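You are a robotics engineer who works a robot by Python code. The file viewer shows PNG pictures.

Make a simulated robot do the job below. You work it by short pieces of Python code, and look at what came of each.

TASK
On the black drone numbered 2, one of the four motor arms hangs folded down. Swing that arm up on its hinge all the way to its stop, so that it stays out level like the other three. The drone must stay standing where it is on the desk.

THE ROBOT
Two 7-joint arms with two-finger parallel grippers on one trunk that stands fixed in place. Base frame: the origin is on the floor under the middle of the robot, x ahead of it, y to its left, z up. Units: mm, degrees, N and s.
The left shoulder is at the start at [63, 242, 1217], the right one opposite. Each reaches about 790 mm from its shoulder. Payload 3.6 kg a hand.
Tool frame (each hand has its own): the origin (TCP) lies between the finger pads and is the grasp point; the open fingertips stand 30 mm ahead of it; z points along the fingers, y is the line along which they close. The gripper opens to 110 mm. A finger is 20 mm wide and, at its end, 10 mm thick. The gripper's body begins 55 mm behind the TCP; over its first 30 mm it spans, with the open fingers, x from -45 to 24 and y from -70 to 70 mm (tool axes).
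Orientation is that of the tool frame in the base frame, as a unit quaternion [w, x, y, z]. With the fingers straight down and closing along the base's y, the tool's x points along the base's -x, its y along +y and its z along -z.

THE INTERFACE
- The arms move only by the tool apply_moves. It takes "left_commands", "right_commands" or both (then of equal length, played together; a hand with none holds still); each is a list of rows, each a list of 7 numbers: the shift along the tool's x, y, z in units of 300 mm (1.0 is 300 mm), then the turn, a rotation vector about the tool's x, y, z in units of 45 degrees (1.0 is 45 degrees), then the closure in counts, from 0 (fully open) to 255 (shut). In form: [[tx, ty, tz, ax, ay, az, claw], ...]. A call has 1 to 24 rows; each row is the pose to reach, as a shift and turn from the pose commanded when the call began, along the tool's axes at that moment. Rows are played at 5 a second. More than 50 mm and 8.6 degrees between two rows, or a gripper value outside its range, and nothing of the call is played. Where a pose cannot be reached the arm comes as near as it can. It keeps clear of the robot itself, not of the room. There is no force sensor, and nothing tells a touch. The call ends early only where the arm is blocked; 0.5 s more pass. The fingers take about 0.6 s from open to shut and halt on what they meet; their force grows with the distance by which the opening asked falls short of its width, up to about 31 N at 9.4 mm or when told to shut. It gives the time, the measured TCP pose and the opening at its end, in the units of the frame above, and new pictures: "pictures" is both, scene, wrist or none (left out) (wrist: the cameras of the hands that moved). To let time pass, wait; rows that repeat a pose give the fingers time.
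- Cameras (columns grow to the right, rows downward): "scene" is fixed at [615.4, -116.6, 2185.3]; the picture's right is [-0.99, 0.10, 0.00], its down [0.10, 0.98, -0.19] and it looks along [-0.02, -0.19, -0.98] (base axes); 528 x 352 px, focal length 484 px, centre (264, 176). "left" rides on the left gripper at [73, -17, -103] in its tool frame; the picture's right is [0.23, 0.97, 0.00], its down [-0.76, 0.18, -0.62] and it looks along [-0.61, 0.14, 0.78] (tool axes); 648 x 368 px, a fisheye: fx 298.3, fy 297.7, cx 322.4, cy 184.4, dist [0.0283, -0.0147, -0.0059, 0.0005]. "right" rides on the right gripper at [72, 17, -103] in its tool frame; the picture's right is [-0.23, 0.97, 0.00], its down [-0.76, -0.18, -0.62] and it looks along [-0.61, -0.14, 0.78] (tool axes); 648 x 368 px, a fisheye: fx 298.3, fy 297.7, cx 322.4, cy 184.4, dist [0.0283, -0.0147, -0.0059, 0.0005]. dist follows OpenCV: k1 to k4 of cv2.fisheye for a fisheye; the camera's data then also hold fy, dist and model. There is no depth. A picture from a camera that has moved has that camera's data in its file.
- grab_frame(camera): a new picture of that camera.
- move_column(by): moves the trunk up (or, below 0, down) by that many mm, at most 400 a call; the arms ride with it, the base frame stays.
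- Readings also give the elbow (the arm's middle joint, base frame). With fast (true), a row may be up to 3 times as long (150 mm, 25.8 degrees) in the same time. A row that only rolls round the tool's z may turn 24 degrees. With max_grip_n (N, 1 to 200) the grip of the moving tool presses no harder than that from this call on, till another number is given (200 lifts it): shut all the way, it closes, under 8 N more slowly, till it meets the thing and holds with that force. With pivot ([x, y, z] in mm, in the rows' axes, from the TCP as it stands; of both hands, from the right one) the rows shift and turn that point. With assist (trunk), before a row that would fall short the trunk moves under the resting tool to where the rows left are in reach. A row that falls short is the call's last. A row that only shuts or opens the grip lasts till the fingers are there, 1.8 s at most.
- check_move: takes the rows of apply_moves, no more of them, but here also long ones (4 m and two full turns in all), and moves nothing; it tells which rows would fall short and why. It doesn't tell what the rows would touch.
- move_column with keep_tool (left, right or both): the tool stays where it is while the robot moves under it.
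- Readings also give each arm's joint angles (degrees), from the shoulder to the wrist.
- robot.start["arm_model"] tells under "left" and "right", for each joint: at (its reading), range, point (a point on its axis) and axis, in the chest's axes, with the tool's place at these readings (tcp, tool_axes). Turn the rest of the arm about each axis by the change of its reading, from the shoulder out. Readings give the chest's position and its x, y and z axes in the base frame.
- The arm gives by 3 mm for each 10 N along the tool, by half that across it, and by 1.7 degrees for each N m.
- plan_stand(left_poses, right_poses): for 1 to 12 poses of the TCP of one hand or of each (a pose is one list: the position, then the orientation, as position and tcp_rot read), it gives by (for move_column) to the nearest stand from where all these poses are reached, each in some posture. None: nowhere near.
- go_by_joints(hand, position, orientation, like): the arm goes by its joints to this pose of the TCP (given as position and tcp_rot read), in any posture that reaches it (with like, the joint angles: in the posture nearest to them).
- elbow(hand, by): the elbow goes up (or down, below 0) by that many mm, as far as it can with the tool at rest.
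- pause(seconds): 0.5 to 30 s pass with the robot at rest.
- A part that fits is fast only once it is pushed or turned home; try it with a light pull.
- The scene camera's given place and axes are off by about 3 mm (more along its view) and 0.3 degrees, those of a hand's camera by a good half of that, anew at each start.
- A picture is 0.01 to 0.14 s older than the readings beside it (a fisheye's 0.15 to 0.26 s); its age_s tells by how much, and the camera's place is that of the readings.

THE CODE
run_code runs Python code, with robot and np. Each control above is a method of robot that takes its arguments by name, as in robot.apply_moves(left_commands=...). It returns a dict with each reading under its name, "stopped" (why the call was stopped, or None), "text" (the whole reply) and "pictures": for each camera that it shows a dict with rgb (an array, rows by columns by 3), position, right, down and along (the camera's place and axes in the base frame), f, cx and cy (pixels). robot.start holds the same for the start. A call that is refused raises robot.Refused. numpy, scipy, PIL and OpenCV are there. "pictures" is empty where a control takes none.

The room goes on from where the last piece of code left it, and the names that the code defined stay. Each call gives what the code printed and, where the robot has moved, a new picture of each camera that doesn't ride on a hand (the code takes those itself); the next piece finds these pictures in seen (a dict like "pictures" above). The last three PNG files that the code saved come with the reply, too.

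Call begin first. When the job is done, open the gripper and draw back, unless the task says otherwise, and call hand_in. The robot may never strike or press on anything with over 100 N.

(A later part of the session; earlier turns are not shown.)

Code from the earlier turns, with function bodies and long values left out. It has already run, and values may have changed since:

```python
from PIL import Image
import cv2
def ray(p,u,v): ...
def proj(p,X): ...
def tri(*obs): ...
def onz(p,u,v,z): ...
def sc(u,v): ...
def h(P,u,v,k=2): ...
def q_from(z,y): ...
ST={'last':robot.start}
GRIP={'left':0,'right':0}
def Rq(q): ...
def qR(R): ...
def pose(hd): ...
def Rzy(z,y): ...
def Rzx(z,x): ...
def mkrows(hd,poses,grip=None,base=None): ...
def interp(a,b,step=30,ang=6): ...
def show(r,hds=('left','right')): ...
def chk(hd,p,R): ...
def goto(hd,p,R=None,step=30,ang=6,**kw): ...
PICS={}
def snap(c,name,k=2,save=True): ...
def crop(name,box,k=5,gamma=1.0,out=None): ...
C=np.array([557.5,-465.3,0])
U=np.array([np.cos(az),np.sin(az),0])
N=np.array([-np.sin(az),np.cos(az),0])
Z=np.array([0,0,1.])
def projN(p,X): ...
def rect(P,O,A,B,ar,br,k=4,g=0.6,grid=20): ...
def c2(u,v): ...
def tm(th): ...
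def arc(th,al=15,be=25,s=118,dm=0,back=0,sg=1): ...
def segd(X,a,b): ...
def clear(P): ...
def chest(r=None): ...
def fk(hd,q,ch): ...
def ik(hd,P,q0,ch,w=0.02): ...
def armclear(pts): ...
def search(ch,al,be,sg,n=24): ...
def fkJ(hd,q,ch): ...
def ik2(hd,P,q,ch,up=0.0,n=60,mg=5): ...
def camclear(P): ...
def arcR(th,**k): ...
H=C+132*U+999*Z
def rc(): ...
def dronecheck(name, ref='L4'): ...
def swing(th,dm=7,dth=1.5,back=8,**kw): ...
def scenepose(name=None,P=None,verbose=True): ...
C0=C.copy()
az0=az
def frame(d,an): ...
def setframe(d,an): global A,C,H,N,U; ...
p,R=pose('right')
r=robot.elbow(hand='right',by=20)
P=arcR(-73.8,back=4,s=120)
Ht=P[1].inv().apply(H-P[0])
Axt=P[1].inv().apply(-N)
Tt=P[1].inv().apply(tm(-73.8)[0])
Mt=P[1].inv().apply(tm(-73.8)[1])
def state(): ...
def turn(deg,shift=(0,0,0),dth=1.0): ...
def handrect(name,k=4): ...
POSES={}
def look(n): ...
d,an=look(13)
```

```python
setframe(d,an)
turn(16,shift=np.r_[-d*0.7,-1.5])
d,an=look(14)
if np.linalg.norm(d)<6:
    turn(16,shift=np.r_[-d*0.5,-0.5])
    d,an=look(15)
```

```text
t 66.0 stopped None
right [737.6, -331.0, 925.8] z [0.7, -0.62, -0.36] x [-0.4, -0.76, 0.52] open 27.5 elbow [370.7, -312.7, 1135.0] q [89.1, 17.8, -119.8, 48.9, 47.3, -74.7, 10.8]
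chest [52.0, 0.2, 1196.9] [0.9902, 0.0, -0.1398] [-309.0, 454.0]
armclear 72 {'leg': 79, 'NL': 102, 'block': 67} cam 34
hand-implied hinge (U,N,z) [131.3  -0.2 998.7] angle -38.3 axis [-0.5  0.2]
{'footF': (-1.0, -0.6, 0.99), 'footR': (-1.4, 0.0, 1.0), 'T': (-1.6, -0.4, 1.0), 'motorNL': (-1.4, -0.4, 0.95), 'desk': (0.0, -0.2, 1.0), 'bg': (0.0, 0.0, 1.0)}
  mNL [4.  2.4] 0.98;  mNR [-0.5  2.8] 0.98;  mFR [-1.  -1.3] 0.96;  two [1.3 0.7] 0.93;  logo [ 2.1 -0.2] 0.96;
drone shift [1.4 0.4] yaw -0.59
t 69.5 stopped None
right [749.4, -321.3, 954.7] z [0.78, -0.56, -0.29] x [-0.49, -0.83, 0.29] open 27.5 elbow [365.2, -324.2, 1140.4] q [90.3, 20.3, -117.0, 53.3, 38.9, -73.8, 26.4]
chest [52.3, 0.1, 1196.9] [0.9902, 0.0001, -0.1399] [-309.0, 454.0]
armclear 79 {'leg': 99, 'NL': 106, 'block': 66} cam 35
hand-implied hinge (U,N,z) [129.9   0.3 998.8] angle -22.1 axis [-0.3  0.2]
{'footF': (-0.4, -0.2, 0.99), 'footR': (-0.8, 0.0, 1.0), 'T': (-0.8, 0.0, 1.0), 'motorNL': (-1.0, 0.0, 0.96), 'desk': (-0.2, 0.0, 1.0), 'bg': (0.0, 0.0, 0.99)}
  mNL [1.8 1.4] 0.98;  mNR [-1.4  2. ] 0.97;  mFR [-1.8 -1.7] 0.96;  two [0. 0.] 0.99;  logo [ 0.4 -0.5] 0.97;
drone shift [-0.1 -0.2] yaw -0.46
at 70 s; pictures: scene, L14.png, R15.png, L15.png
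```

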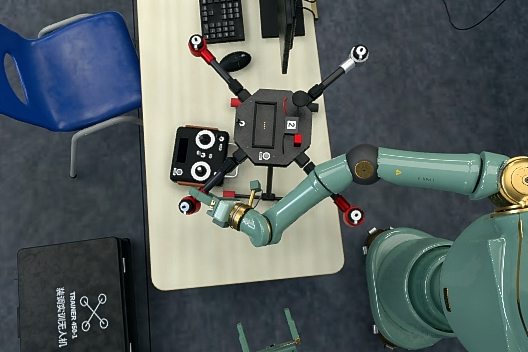

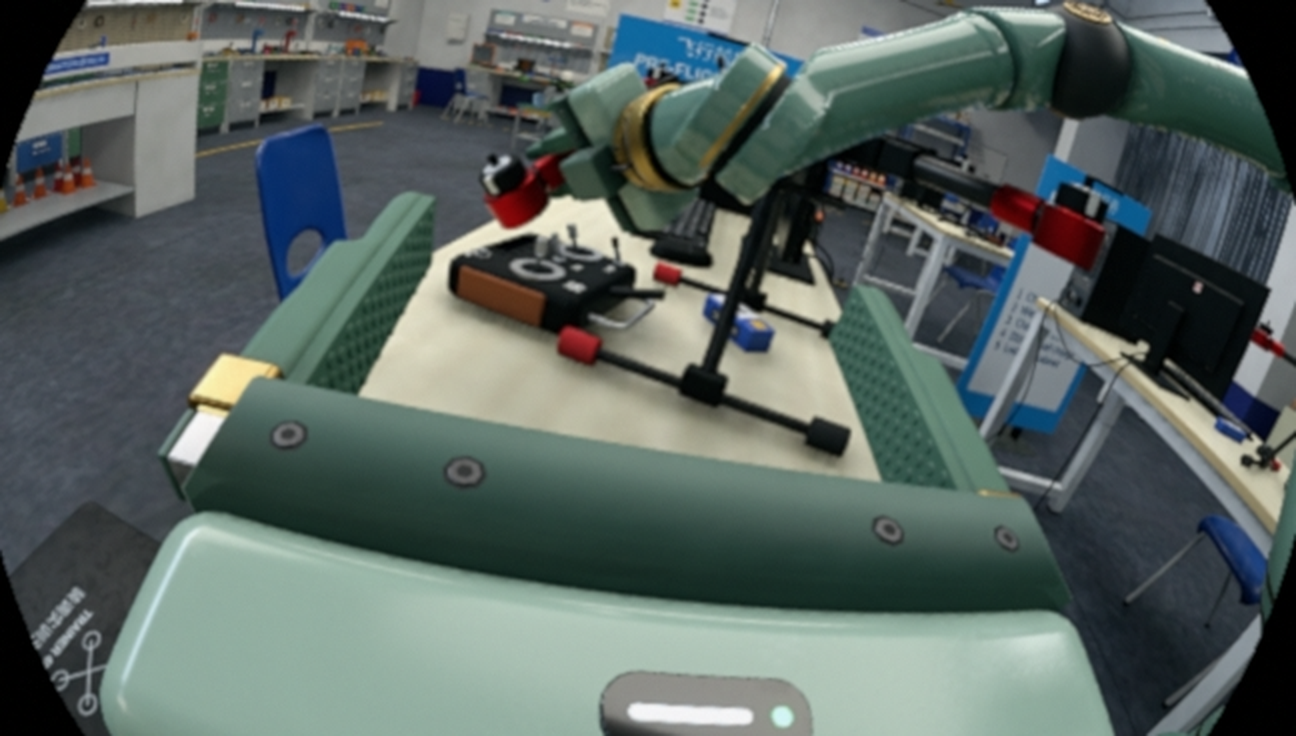

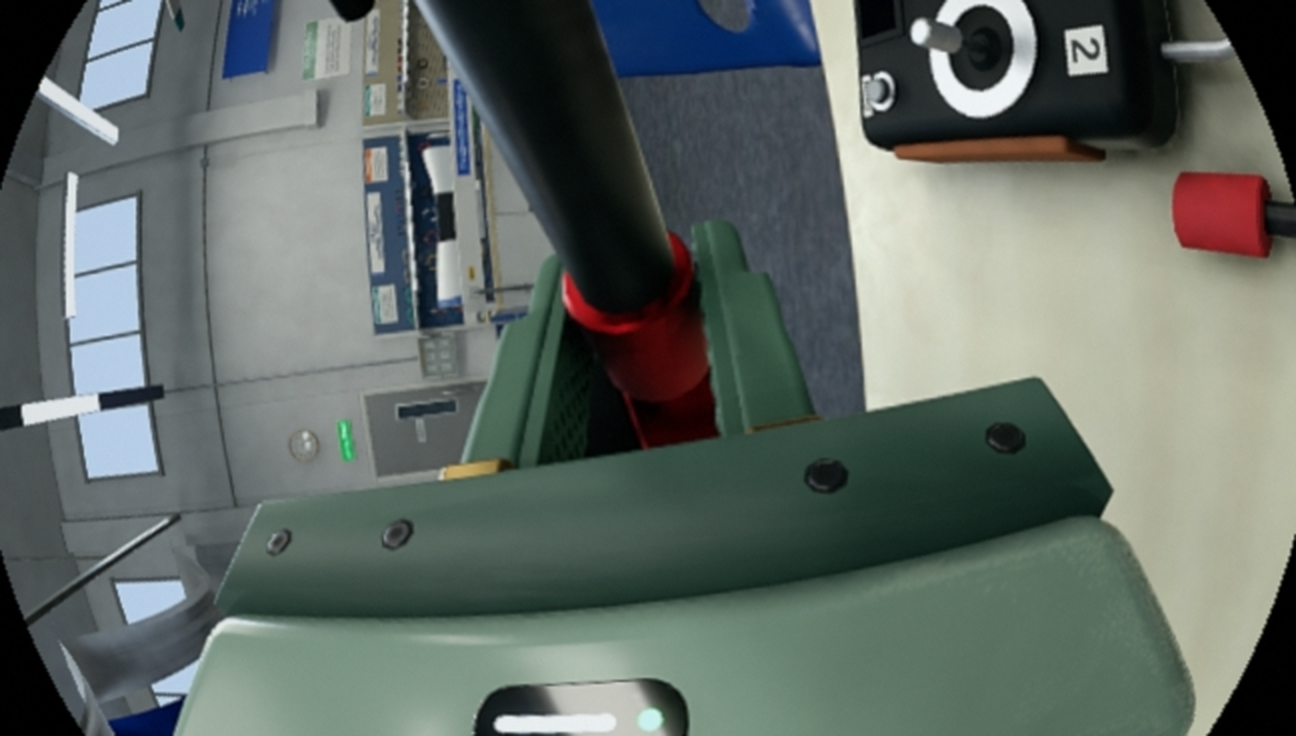

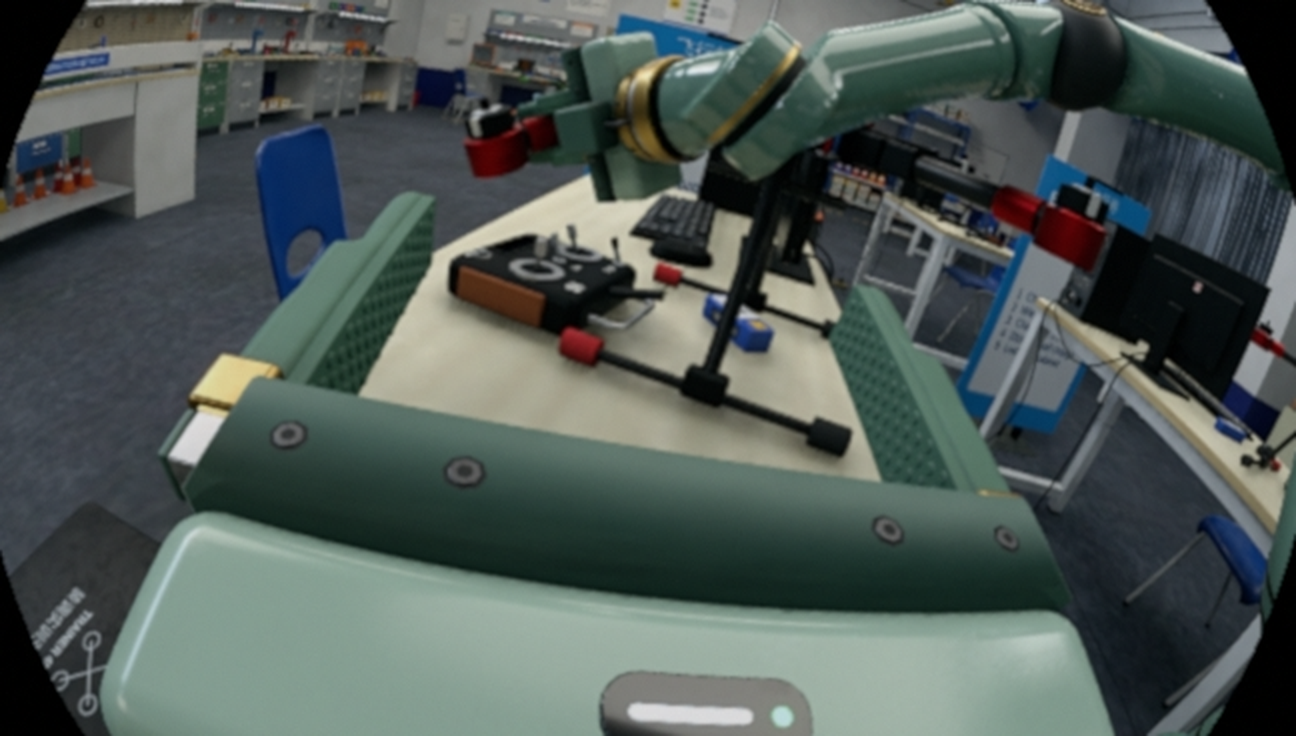

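```python
def tubeedge(name):
    g=cv2.cvtColor(PICS[name]['rgb'],cv2.COLOR_RGB2GRAY).astype(float); out=[]
    for v in (15,60,100):
        row=g[v-1:v+2].mean(0); gr=np.abs(np.gradient(row)); u0={15:302,60:315,100:328}[v]
        w=gr[u0-10:u0+10]; i=w.argmax(); a,b,c=gr[u0-10+i-1:u0-10+i+2]; out.append(round(u0-10+i+0.5*(a-c)/(a-2*b+c),1))
    return out
print([(n,tubeedge(n)) for n in ('R11','R12','R13','R14','R15')])
turn(12); d,an=look(16); print(tubeedge('R16'))
turn(4); d,an=look(17); print(tubeedge('R17'))
turn(3); d,an=look(18); print(tubeedge('R18'))
```

```text
[('R11', [np.float64(302.1), np.float64(317.3), np.float64(329.8)]), ('R12', [np.float64(300.6), np.float64(316.4), np.float64(334.9)]), ('R13', [np.float64(298.7), np.float64(316.8), np.float64(326.2)]), ('R14', [np.float64(310.4), np.float64(313.5), np.float64(326.6)]), ('R15', [np.float64(298.6), np.float64(313.4), np.float64(328.6)])]
t 72.3 stopped None
right [755.1, -319.0, 977.0] z [0.82, -0.53, -0.22] x [-0.52, -0.85, 0.1] open 27.6 elbow [364.1, -335.4, 1145.4] q [90.8, 22.5, -114.5, 56.6, 32.3, -74.3, 37.9]
chest [52.0, 0.3, 1196.9] [0.9902, -0.0001, -0.1397] [-309.0, 454.0]
armclear 82 {'leg': 107, 'NL': 110, 'block': 64} cam 34
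hand-implied hinge (U,N,z) [129.3  -1.2 997.9] angle -10.5 axis [-0.3  0.3]
{'footF': (0.0, 0.0, 0.99), 'footR': (-0.4, 0.0, 1.0), 'T': (-0.4, -0.2, 1.0), 'motorNL': (-0.8, 0.0, 0.97), 'desk': (-0.2, 0.0, 1.0), 'bg': (0.0, 0.0, 0.99)}
  mNL [0.9 0.7] 0.98;  mNR [-2.   1.1] 0.97;  mFR [-2.3 -1.6] 0.96;  two [-0.9 -0.3] 0.95;  logo [-0.1 -0.8] 0.95;
drone shift [-0.7 -0.5] yaw -0.39
[np.float64(298.6), np.float64(313.2), np.float64(326.9)]
t 73.4 stopped None
right [755.1, -316.6, 986.6] z [0.83, -0.52, -0.2] x [-0.52, -0.85, 0.04] open 27.6 elbow [363.7, -340.7, 1144.8] q [90.8, 23.2, -113.5, 57.7, 30.0, -74.6, 41.9]
chest [50.0, 0.5, 1197.2] [0.9902, 0.0, -0.1394] [-309.0, 454.0]
armclear 83 {'leg': 112, 'NL': 111, 'block': 65} cam 36
hand-implied hinge (U,N,z) [129.5   0.7 999.4] angle -6.5 axis [-0.3  0.2]
{'footF': (0.0, -0.2, 0.99), 'footR': (-0.2, 0.0, 1.0), 'T': (-0.2, -0.2, 1.0), 'motorNL': (-0.6, 0.2, 0.97), 'desk': (0.0, 0.0, 1.0), 'bg': (0.0, 0.0, 1.0)}
  mNL [0.9 0.7] 0.98;  mNR [-2.   1.1] 0.97;  mFR [-2.3 -1.6] 0.96;  two [-0.9 -0.3] 0.95;  logo [-0.1 -0.8] 0.96;
drone shift [-0.7 -0.5] yaw -0.39
[np.float64(298.5), np.float64(322.6), np.float64(326.9)]
t 74.2 stopped None
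right [754.9, -317.1, 993.4] z [0.84, -0.51, -0.18] x [-0.52, -0.85, -0.02] open 27.5 elbow [360.5, -344.7, 1147.6] q [90.8, 23.9, -112.7, 58.6, 28.1, -75.0, 45.3]
chest [49.8, 0.5, 1197.2] [0.9903, -0.0002, -0.1392] [-309.0, 454.0]
armclear 83 {'leg': 114, 'NL': 111, 'block': 64} cam 35
hand-implied hinge (U,N,z) [128.5   0.3 998.8] angle -2.9 axis [-0.2  0.2]
{'footF': (0.0, -0.2, 0.99), 'footR': (-0.2, 0.0, 1.0), 'T': (0.0, -0.4, 1.0), 'motorNL': (-0.6, 0.2, 0.97), 'desk': (-0.2, 0.0, 1.0), 'bg': (0.0, 0.0, 1.0)}
  mNL [0.8 0.3] 0.98;  mNR [-2.4  1.2] 0.98;  mFR [-3.2 -2.5] 0.96;  two [-0.9 -0.8] 0.93;  logo [-0.5 -1.2] 0.93;
drone shift [-1.1 -1. ] yaw -0.47
[np.float64(307.6), np.float64(314.2), np.float64(327.1)]
at 74 s; pictures: scene, L17.png, R18.png, L18.png
```

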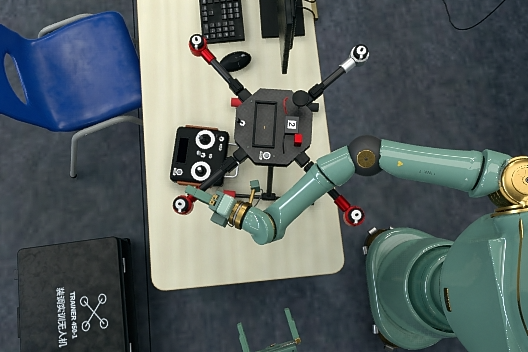

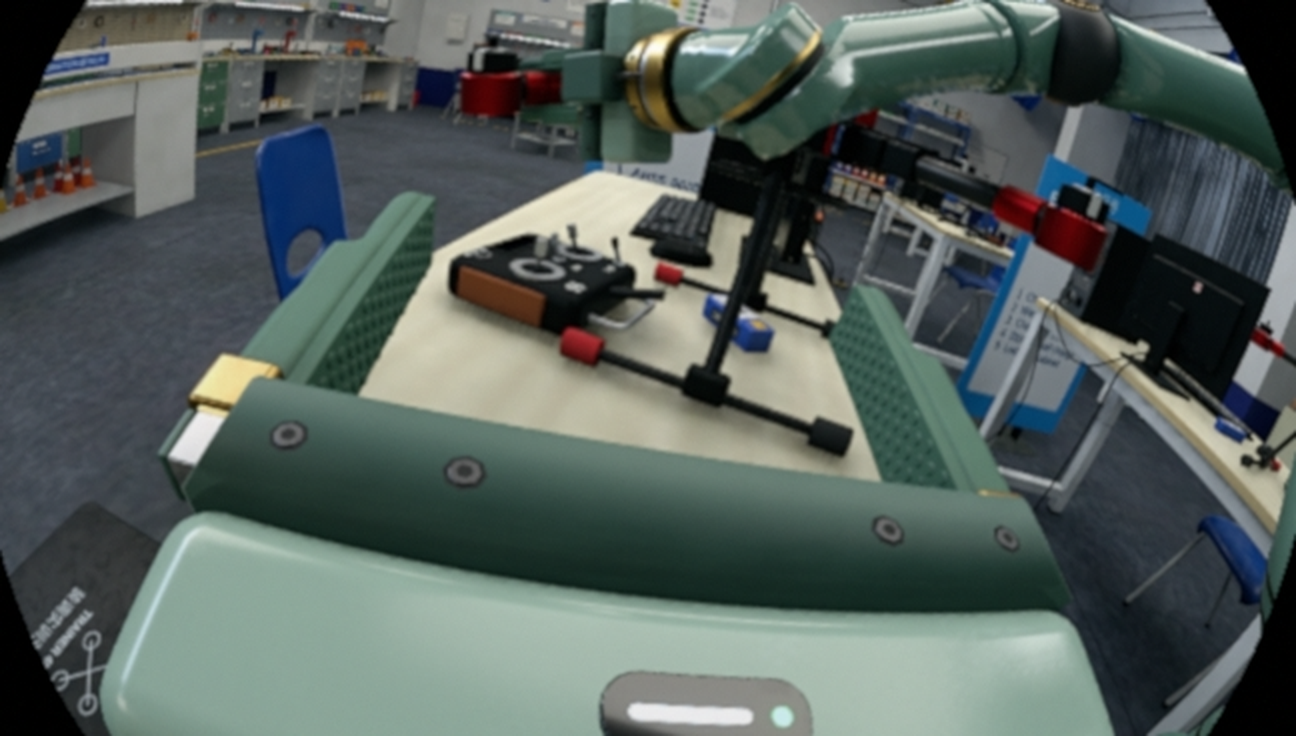

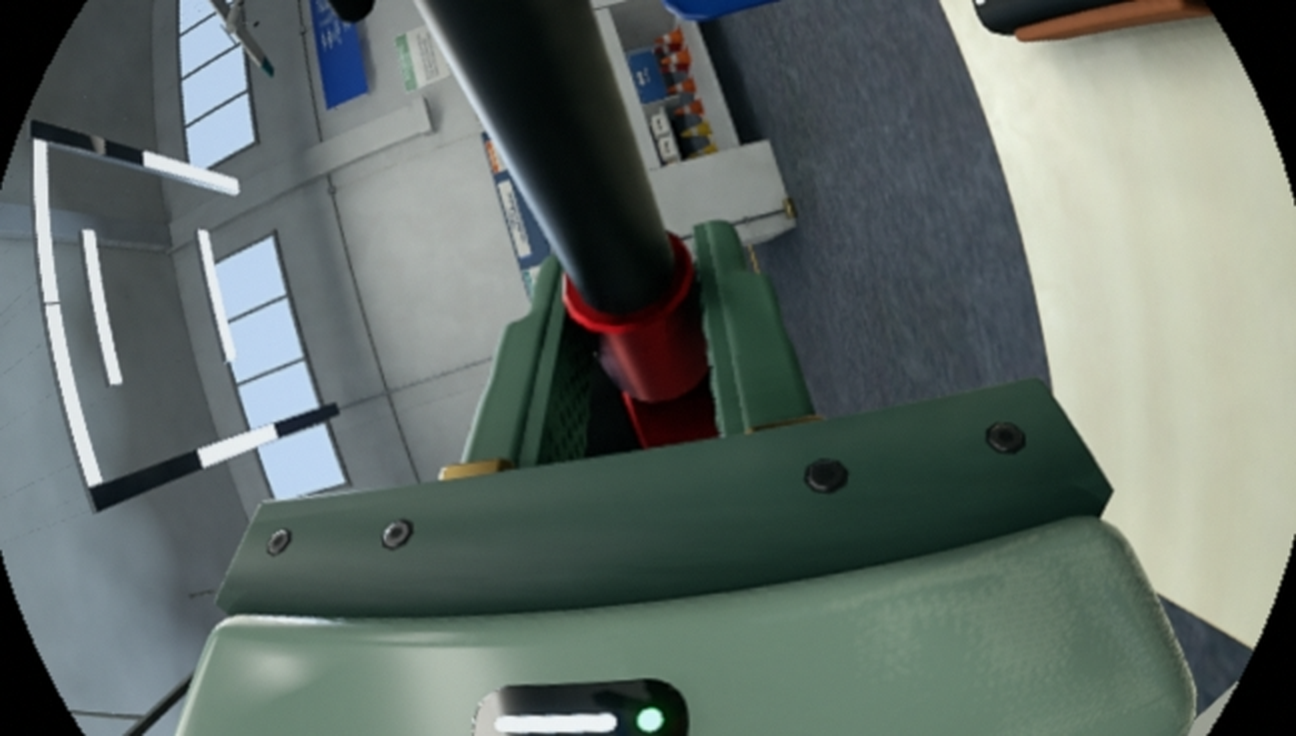

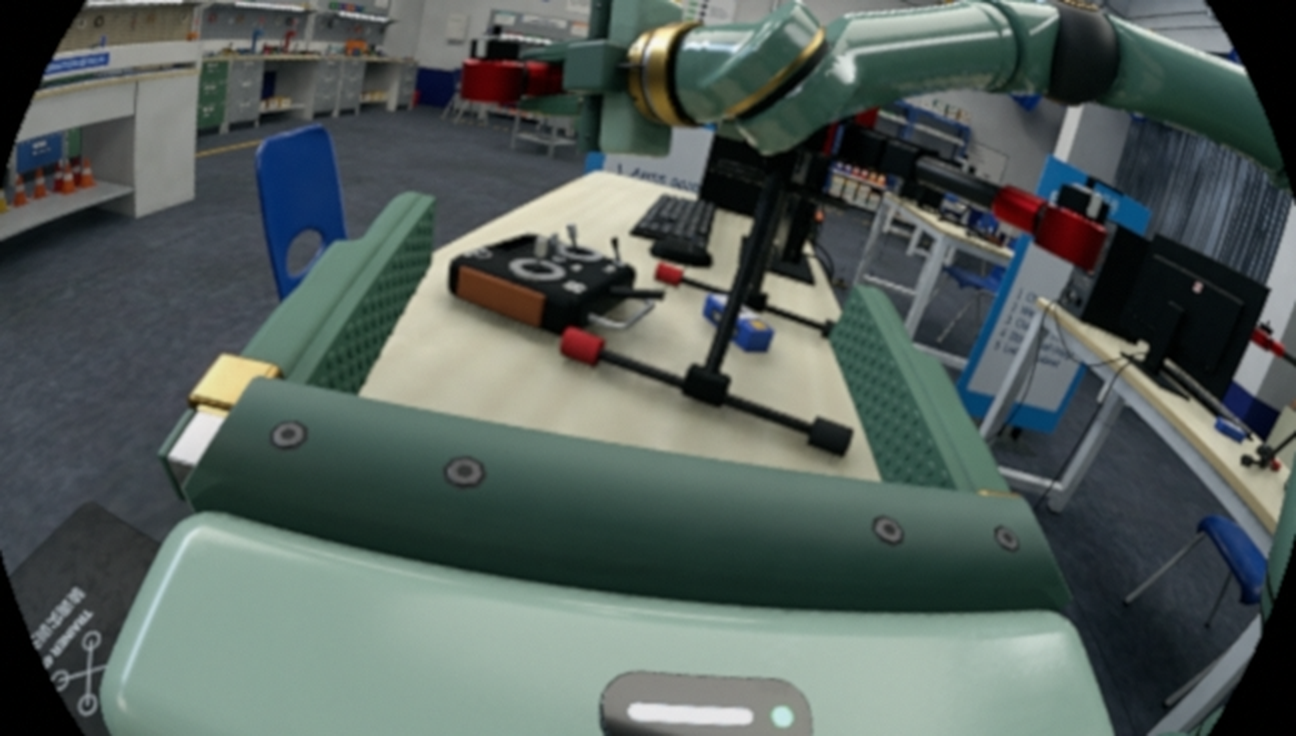

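```python
def latch(name):
    g=cv2.cvtColor(PICS[name]['rgb'],cv2.COLOR_RGB2GRAY).astype(float); out=[]
    for v,u0 in ((3,297),(15,300)):
        row=g[v-1:v+2].mean(0); gr=np.gradient(row); w=gr[u0-12:u0+12]; i=w.argmax(); a,b,c=gr[u0-12+i-1:u0-12+i+2]; out.append(float(round(u0-12+i+0.5*(a-c)/(a-2*b+c),1)))
    return out
print(latch('R18'))
for n in (19,20,21):
    turn(1.5,shift=0.4*U,dth=0.5); d,an=look(n); print(latch('R%d'%n))
Image.fromarray(np.vstack([PICS['R%d'%n]['rgb'][:110,140:400] for n in (18,19,20,21)])).resize((780,1320),Image.LANCZOS).save('cmp.png')
```

```text
[295.2, 299.5]
t 75.2 stopped None
right [756.3, -316.4, 995.4] z [0.85, -0.51, -0.16] x [-0.52, -0.85, -0.05] open 27.5 elbow [359.5, -344.9, 1145.9] q [90.8, 24.4, -112.2, 59.3, 27.2, -75.5, 46.9]
chest [50.2, 0.3, 1197.1] [0.9902, -0.0001, -0.1396] [-309.0, 454.0]
armclear 83 {'leg': 116, 'NL': 112, 'block': 65} cam 36
hand-implied hinge (U,N,z) [129.9   0.1 997.4] angle -1.3 axis [-0.3  0.2]
{'footF': (0.0, 0.0, 0.99), 'footR': (-0.6, 0.0, 1.0), 'T': (-0.6, -0.2, 1.0), 'motorNL': (-1.2, 0.2, 0.97), 'desk': (-0.4, 0.2, 1.0), 'bg': (0.0, 0.2, 0.99)}
  mNL [0.8 0.3] 0.98;  mNR [-2.4  1.2] 0.98;  mFR [-3.2 -2.5] 0.96;  two [-0.9 -0.8] 0.93;  logo [-0.5 -1.2] 0.94;
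drone shift [-1.1 -1. ] yaw -0.47
[295.0, 299.5]
t 76.0 stopped None
right [754.7, -317.2, 999.5] z [0.85, -0.51, -0.16] x [-0.52, -0.85, -0.06] open 27.5 elbow [360.4, -346.9, 1146.9] q [90.8, 24.6, -111.8, 59.5, 26.5, -75.6, 48.1]
chest [49.9, 0.4, 1197.2] [0.9902, 0.0, -0.1393] [-309.0, 454.0]
armclear 84 {'leg': 116, 'NL': 111, 'block': 64} cam 35
hand-implied hinge (U,N,z) [128.1   0.6 999.2] angle -0.1 axis [-0.4  0.4]
{'footF': (0.0, 0.0, 0.99), 'footR': (-0.4, 0.0, 1.0), 'T': (-0.2, -0.2, 1.0), 'motorNL': (-0.8, 0.2, 0.97), 'desk': (-0.2, 0.2, 1.0), 'bg': (0.0, 0.2, 0.99)}
  mNL [0.8 0.3] 0.98;  mNR [-2.4  1.2] 0.98;  mFR [-3.2 -2.5] 0.96;  two [-0.9 -0.8] 0.93;  logo [-0.5 -1.2] 0.94;
drone shift [-1.1 -1. ] yaw -0.47
[295.1, 299.3]
t 76.7 stopped None
right [755.9, -316.6, 1001.6] z [0.85, -0.51, -0.15] x [-0.52, -0.85, -0.08] open 27.5 elbow [360.5, -350.3, 1146.9] q [90.8, 24.8, -111.5, 59.9, 25.9, -75.8, 49.1]
chest [49.9, 0.5, 1197.2] [0.9902, 0.0, -0.1393] [-309.0, 454.0]
armclear 84 {'leg': 117, 'NL': 112, 'block': 65} cam 36
hand-implied hinge (U,N,z) [129.5   0.2 999.2] angle 0.8 axis [-0.3  0.4]
{'footF': (0.4, -0.2, 0.99), 'footR': (-0.2, -0.2, 1.0), 'T': (0.0, -0.4, 1.0), 'motorNL': (-0.6, 0.0, 0.97), 'desk': (0.0, 0.0, 1.0), 'bg': (0.0, 0.0, 1.0)}
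  mNL [0.8 0.3] 0.98;  mNR [-2.4  1.2] 0.98;  mFR [-3.2 -2.5] 0.96;  two [-0.9 -0.8] 0.93;  logo [-0.5 -1.2] 0.94;
drone shift [-1.1 -1. ] yaw -0.47
[294.8, 298.9]
at 77 s; pictures: scene, R21.png, L21.png, cmp.png
```

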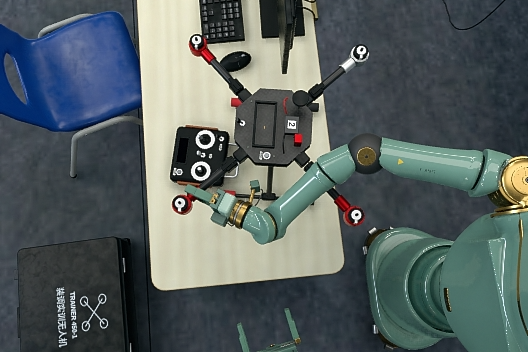

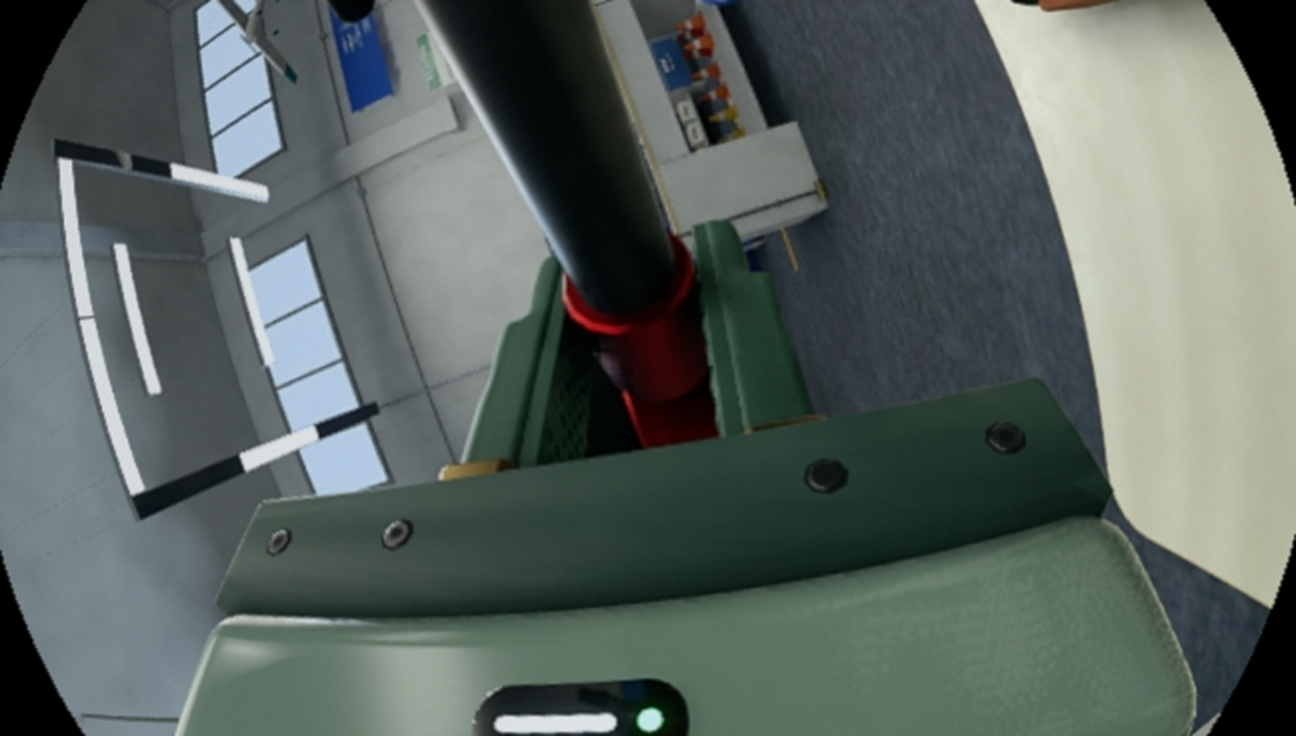

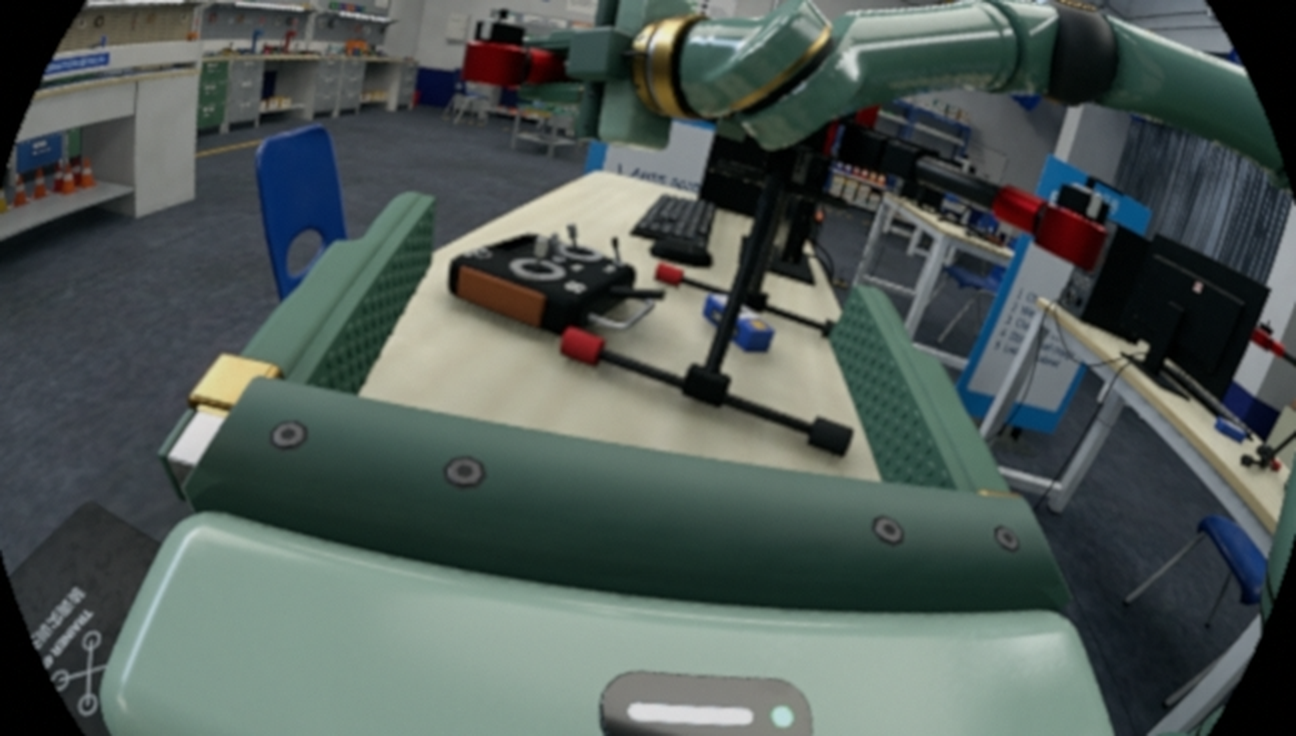

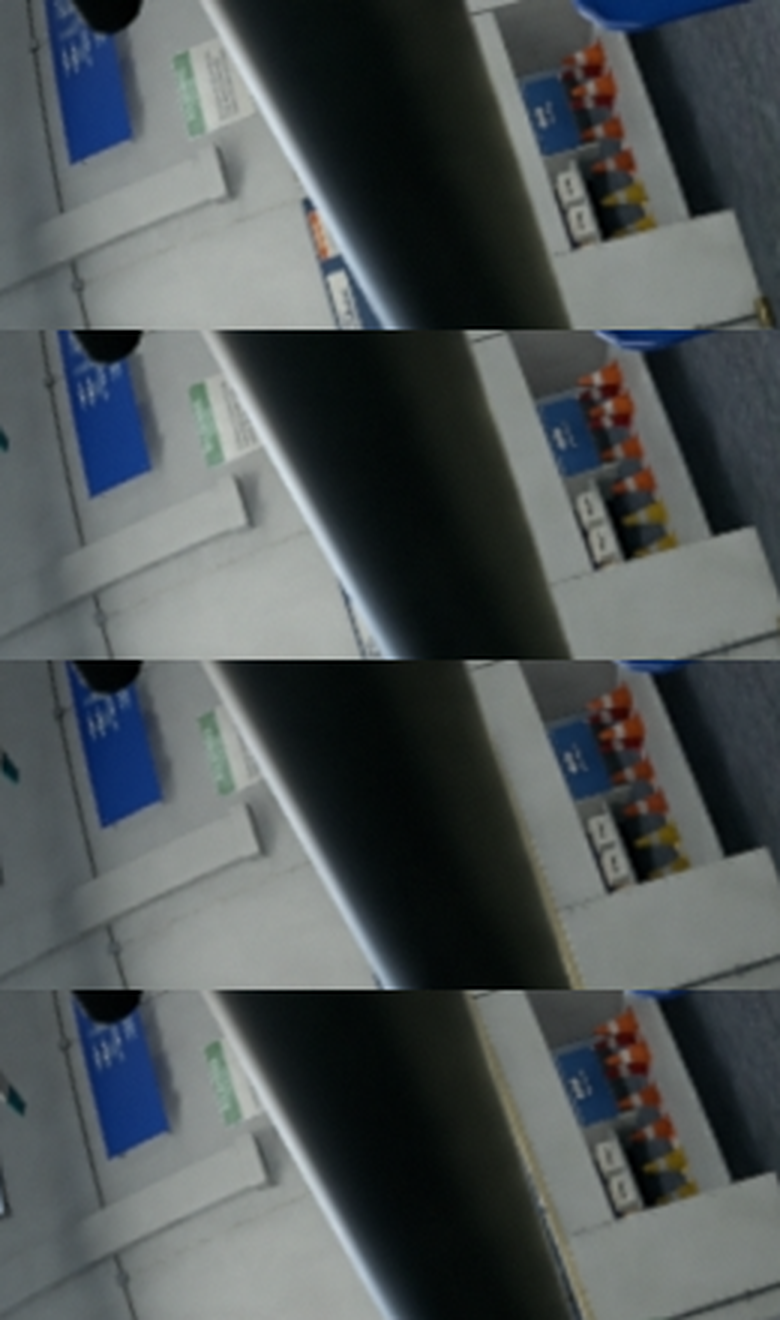

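```python
for n in (22,23):
    turn(1.5,shift=0.3*U,dth=0.5); d,an=look(n); print(latch('R%d'%n))
Image.fromarray(np.vstack([PICS['R%d'%n]['rgb'][:110,140:400] for n in (20,21,22,23)])).resize((780,1320),Image.LANCZOS).save('cmp.png')
```

```text
t 77.8 stopped None
right [754.5, -318.0, 1003.0] z [0.85, -0.51, -0.14] x [-0.52, -0.85, -0.1] open 27.4 elbow [359.6, -349.3, 1148.4] q [91.8, 24.8, -113.2, 60.5, 26.8, -76.3, 51.2]
chest [49.9, -1.3, 1195.4] [0.9901, -0.0003, -0.1405] [-309.0, 454.0]
armclear 84 {'leg': 117, 'NL': 111, 'block': 63} cam 35
hand-implied hinge (U,N,z) [127.6   0.3 998.6] angle 1.8 axis [-0.5  0.2]
{'footF': (0.2, -0.2, 0.99), 'footR': (0.0, 0.0, 1.0), 'T': (0.2, -0.2, 1.0), 'motorNL': (0.0, 0.4, 0.98), 'desk': (-0.2, -0.2, 1.0), 'bg': (-0.2, -0.2, 0.99)}
  mNL [0.9 0.7] 0.98;  mNR [-3.3  1.2] 0.97;  mFR [-3.6 -2.9] 0.94;  two [-1.7 -0.7] 0.93;  logo [-0.6 -1.6] 0.91;
drone shift [-1.5 -1.2] yaw -0.57
[295.6, 300.7]
t 78.5 stopped None
right [756.7, -317.6, 1004.6] z [0.85, -0.51, -0.13] x [-0.52, -0.84, -0.11] open 27.8 elbow [362.5, -348.9, 1148.5] q [91.6, 24.7, -112.8, 60.3, 26.3, -76.5, 52.2]
chest [49.8, -1.2, 1195.4] [0.9901, 0.0001, -0.1404] [-309.0, 454.0]
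armclear 84 {'leg': 119, 'NL': 113, 'block': 65} cam 36
hand-implied hinge (U,N,z) [129.7  -0.2 997.8] angle 3.0 axis [-0.7  0.4]
{'footF': (-0.4, -1.2, 0.96), 'footR': (-1.0, -0.2, 1.0), 'T': (-0.8, -1.2, 1.0), 'motorNL': (-0.2, 0.6, 0.97), 'desk': (0.0, -0.2, 1.0), 'bg': (0.2, -0.2, 0.99)}
  mNL [1.9 2.2] 0.98;  mNR [-3.8  3.6] 0.97;  mFR [-4.6 -4.2] 0.93;  two [-1.6  0.2] 0.96;  logo [-0.5 -0.8] 0.94;
drone shift [-1.5 -0.6] yaw -0.88
[288.7, 293.0]
at 79 s; pictures: scene, R23.png, L23.png, cmp.png
```

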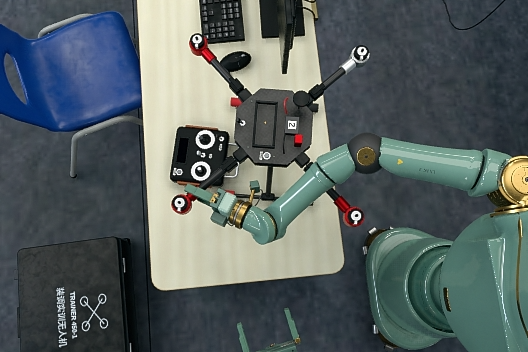

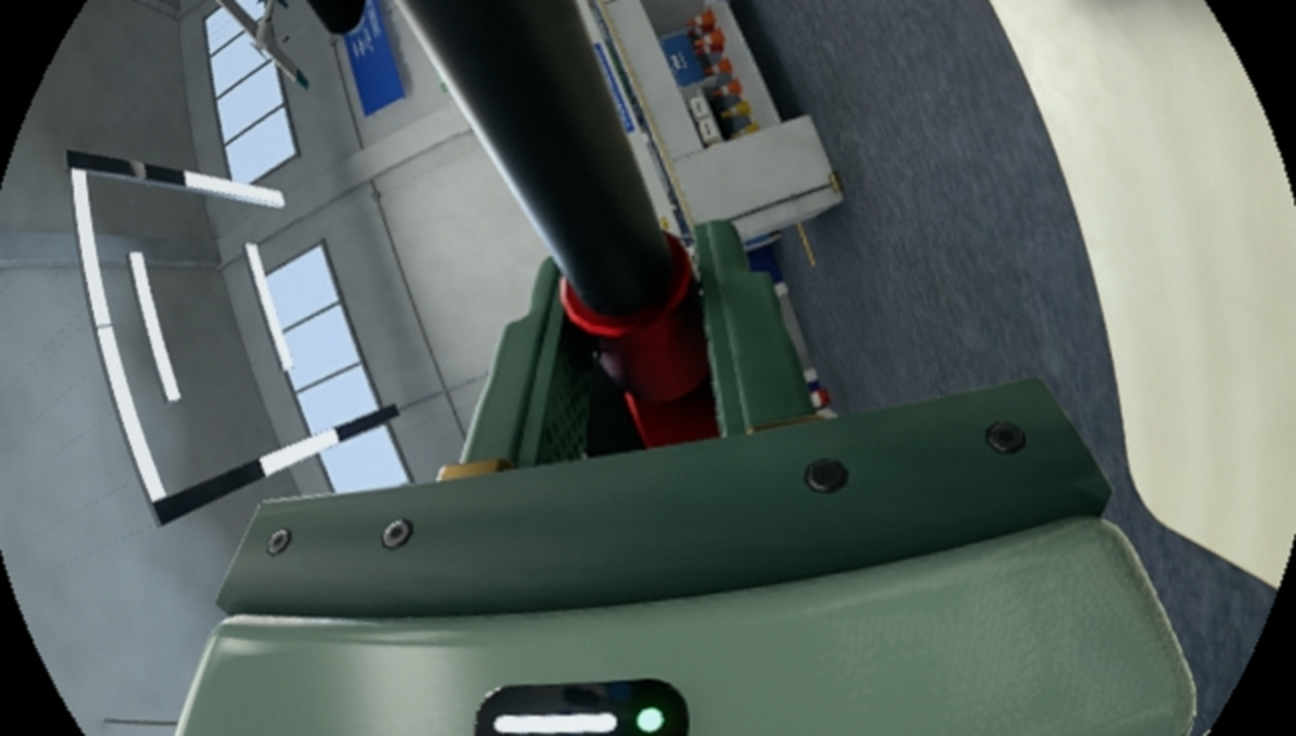

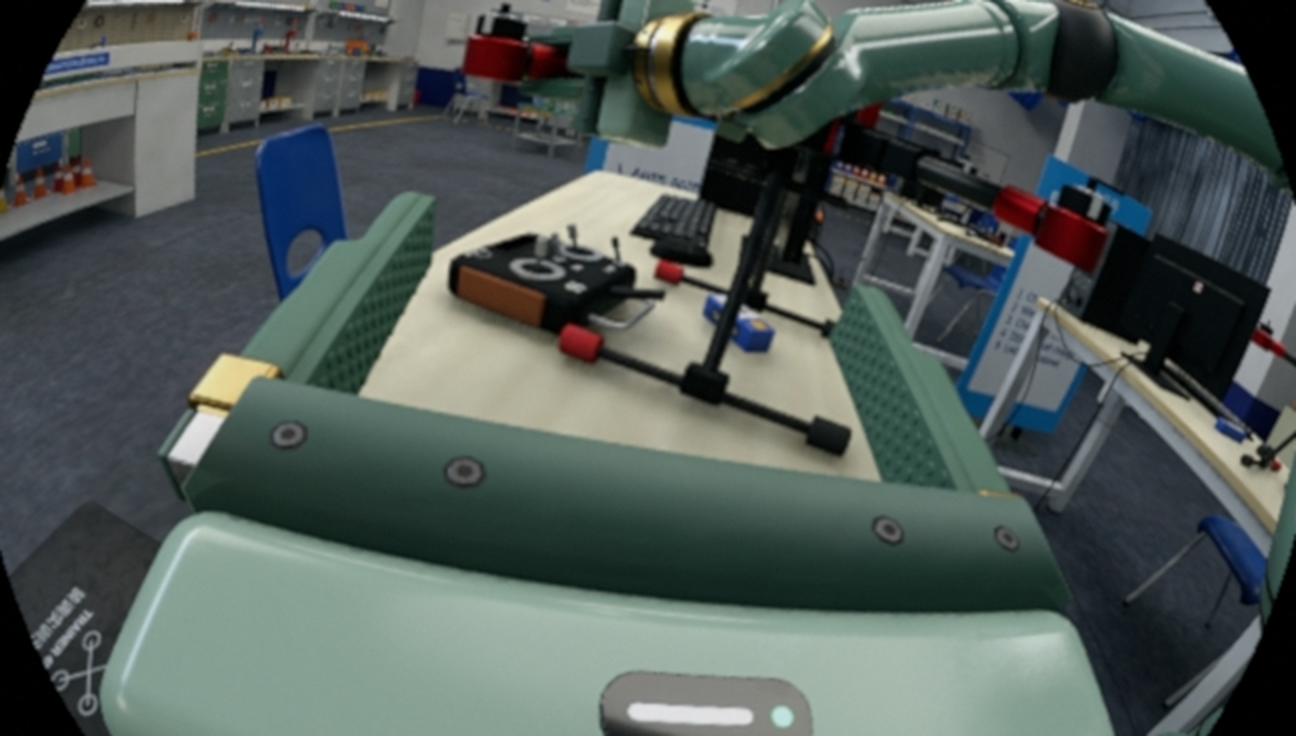

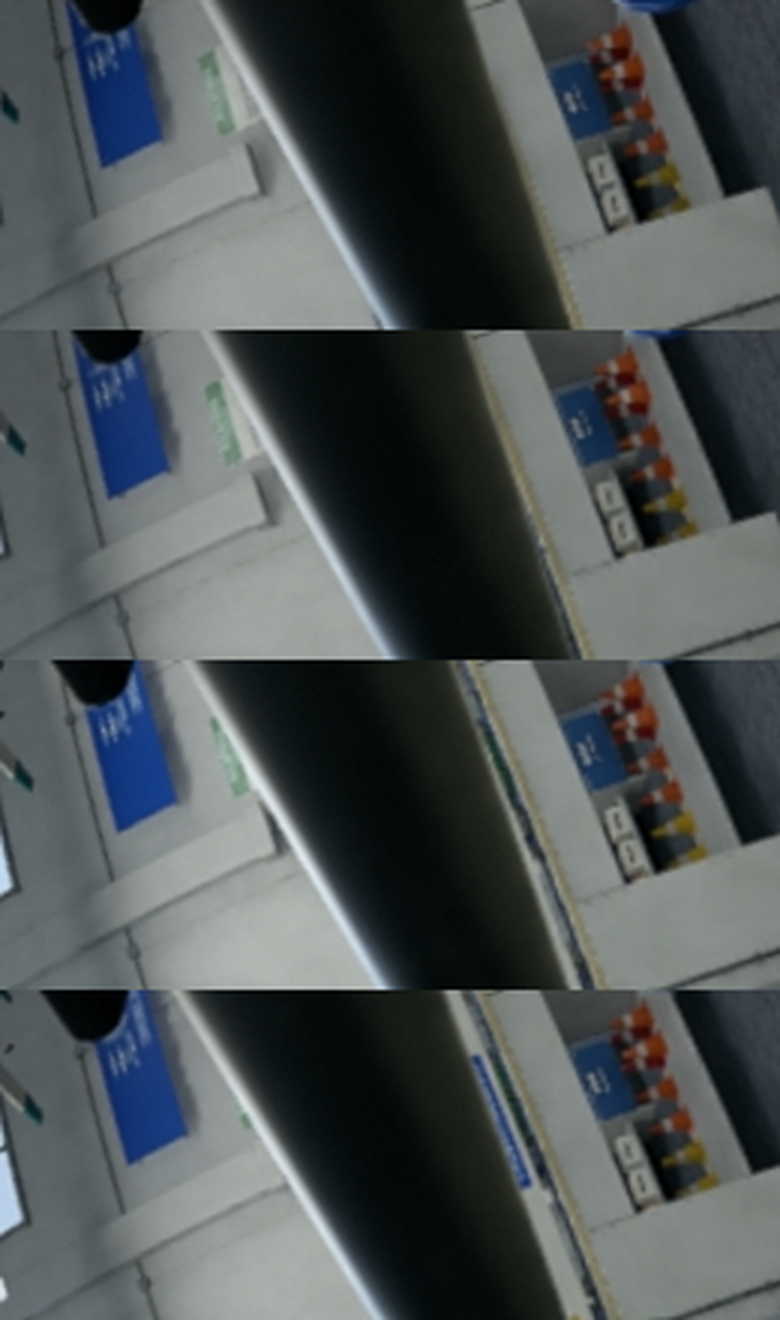

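```python
turn(-1.2,dth=0.4); d,an=look(24); print(latch('R24'))
GRIP['right']=150
r=robot.apply_moves(right_commands=[[0,0,0,0,0,0,g] for g in (215,200,192,186,180,170,160,150,150)]); ST['last']=r; show(r,['right']); state()
d,an=look(25)
r=robot.pause(seconds=3); ST['last']=r
d,an=look(26)
setframe(d,an)
Image.fromarray(np.vstack([rect(PICS[n],C,U,Z,(140,340),(960,1050),k=5,grid=10) for n in ('L23','L25','L26')])).save('cmp.png')
```

```text
t 79.4 stopped None
right [757.3, -316.6, 1002.6] z [0.85, -0.5, -0.14] x [-0.52, -0.85, -0.11] open 27.8 elbow [363.6, -348.5, 1149.0] q [91.5, 24.5, -112.8, 59.6, 26.2, -76.0, 51.9]
chest [49.9, -1.1, 1195.4] [0.9901, 0.0001, -0.1405] [-309.0, 454.0]
armclear 84 {'leg': 119, 'NL': 114, 'block': 65} cam 37
hand-implied hinge (U,N,z) [130.8  -0.2 996. ] angle 2.9 axis [-0.5  0. ]
{'footF': (-0.8, -1.2, 0.97), 'footR': (-1.4, -0.2, 1.0), 'T': (-1.2, -1.0, 1.0), 'motorNL': (-0.4, 0.4, 0.97), 'desk': (0.0, -0.2, 1.0), 'bg': (0.0, -0.2, 0.99)}
  mNL [3.1 2.1] 0.99;  mNR [-2.5  3.5] 0.98;  mFR [-3.3 -3.4] 0.95;  two [-0.4  0. ] 0.98;  logo [ 0.3 -0.9] 0.94;
drone shift [-0.3 -0.5] yaw -0.81
[286.7, 291.4]
t 81.6 stopped None
right [756.5, -317.1, 1005.3] z [0.85, -0.5, -0.13] x [-0.52, -0.84, -0.13] open 45.5 elbow [363.2, -346.8, 1148.9] q [91.4, 24.6, -112.5, 60.0, 25.7, -76.3, 52.9]
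chest [51.2, 0.5, 1194.9] [0.9902, 0.0, -0.1399] [-309.0, 454.0]
hand-implied hinge (U,N,z) [129.9  -0.  997. ] angle 3.7 axis [-0.5  0.1]
{'footF': (-1.0, -0.6, 0.99), 'footR': (-1.4, 0.0, 1.0), 'T': (-1.6, -0.4, 1.0), 'motorNL': (-1.6, -0.2, 0.96), 'desk': (-0.2, 0.0, 1.0), 'bg': (0.0, 0.0, 1.0)}
  mNL [4.4 2.4] 0.98;  mNR [-1.7  3.4] 0.98;  mFR [-2.3 -1.6] 0.96;  two [0.9 0.3] 0.95;  logo [ 2.1 -0.2] 0.94;
drone shift [0.9 0.2] yaw -0.75
{'footF': (-1.0, -0.6, 0.99), 'footR': (-1.6, 0.0, 1.0), 'T': (-1.6, -0.4, 1.0), 'motorNL': (-1.6, -0.2, 0.97), 'desk': (-0.2, 0.0, 1.0), 'bg': (0.0, 0.0, 1.0)}
  mNL [4.4 2.4] 0.98;  mNR [-1.7  3.4] 0.98;  mFR [-2.3 -1.6] 0.96;  two [0.9 0.3] 0.95;  logo [ 2.1 -0.2] 0.94;
drone shift [0.9 0.2] yaw -0.75
at 85 s; pictures: scene, R26.png, L26.png, cmp.png
```

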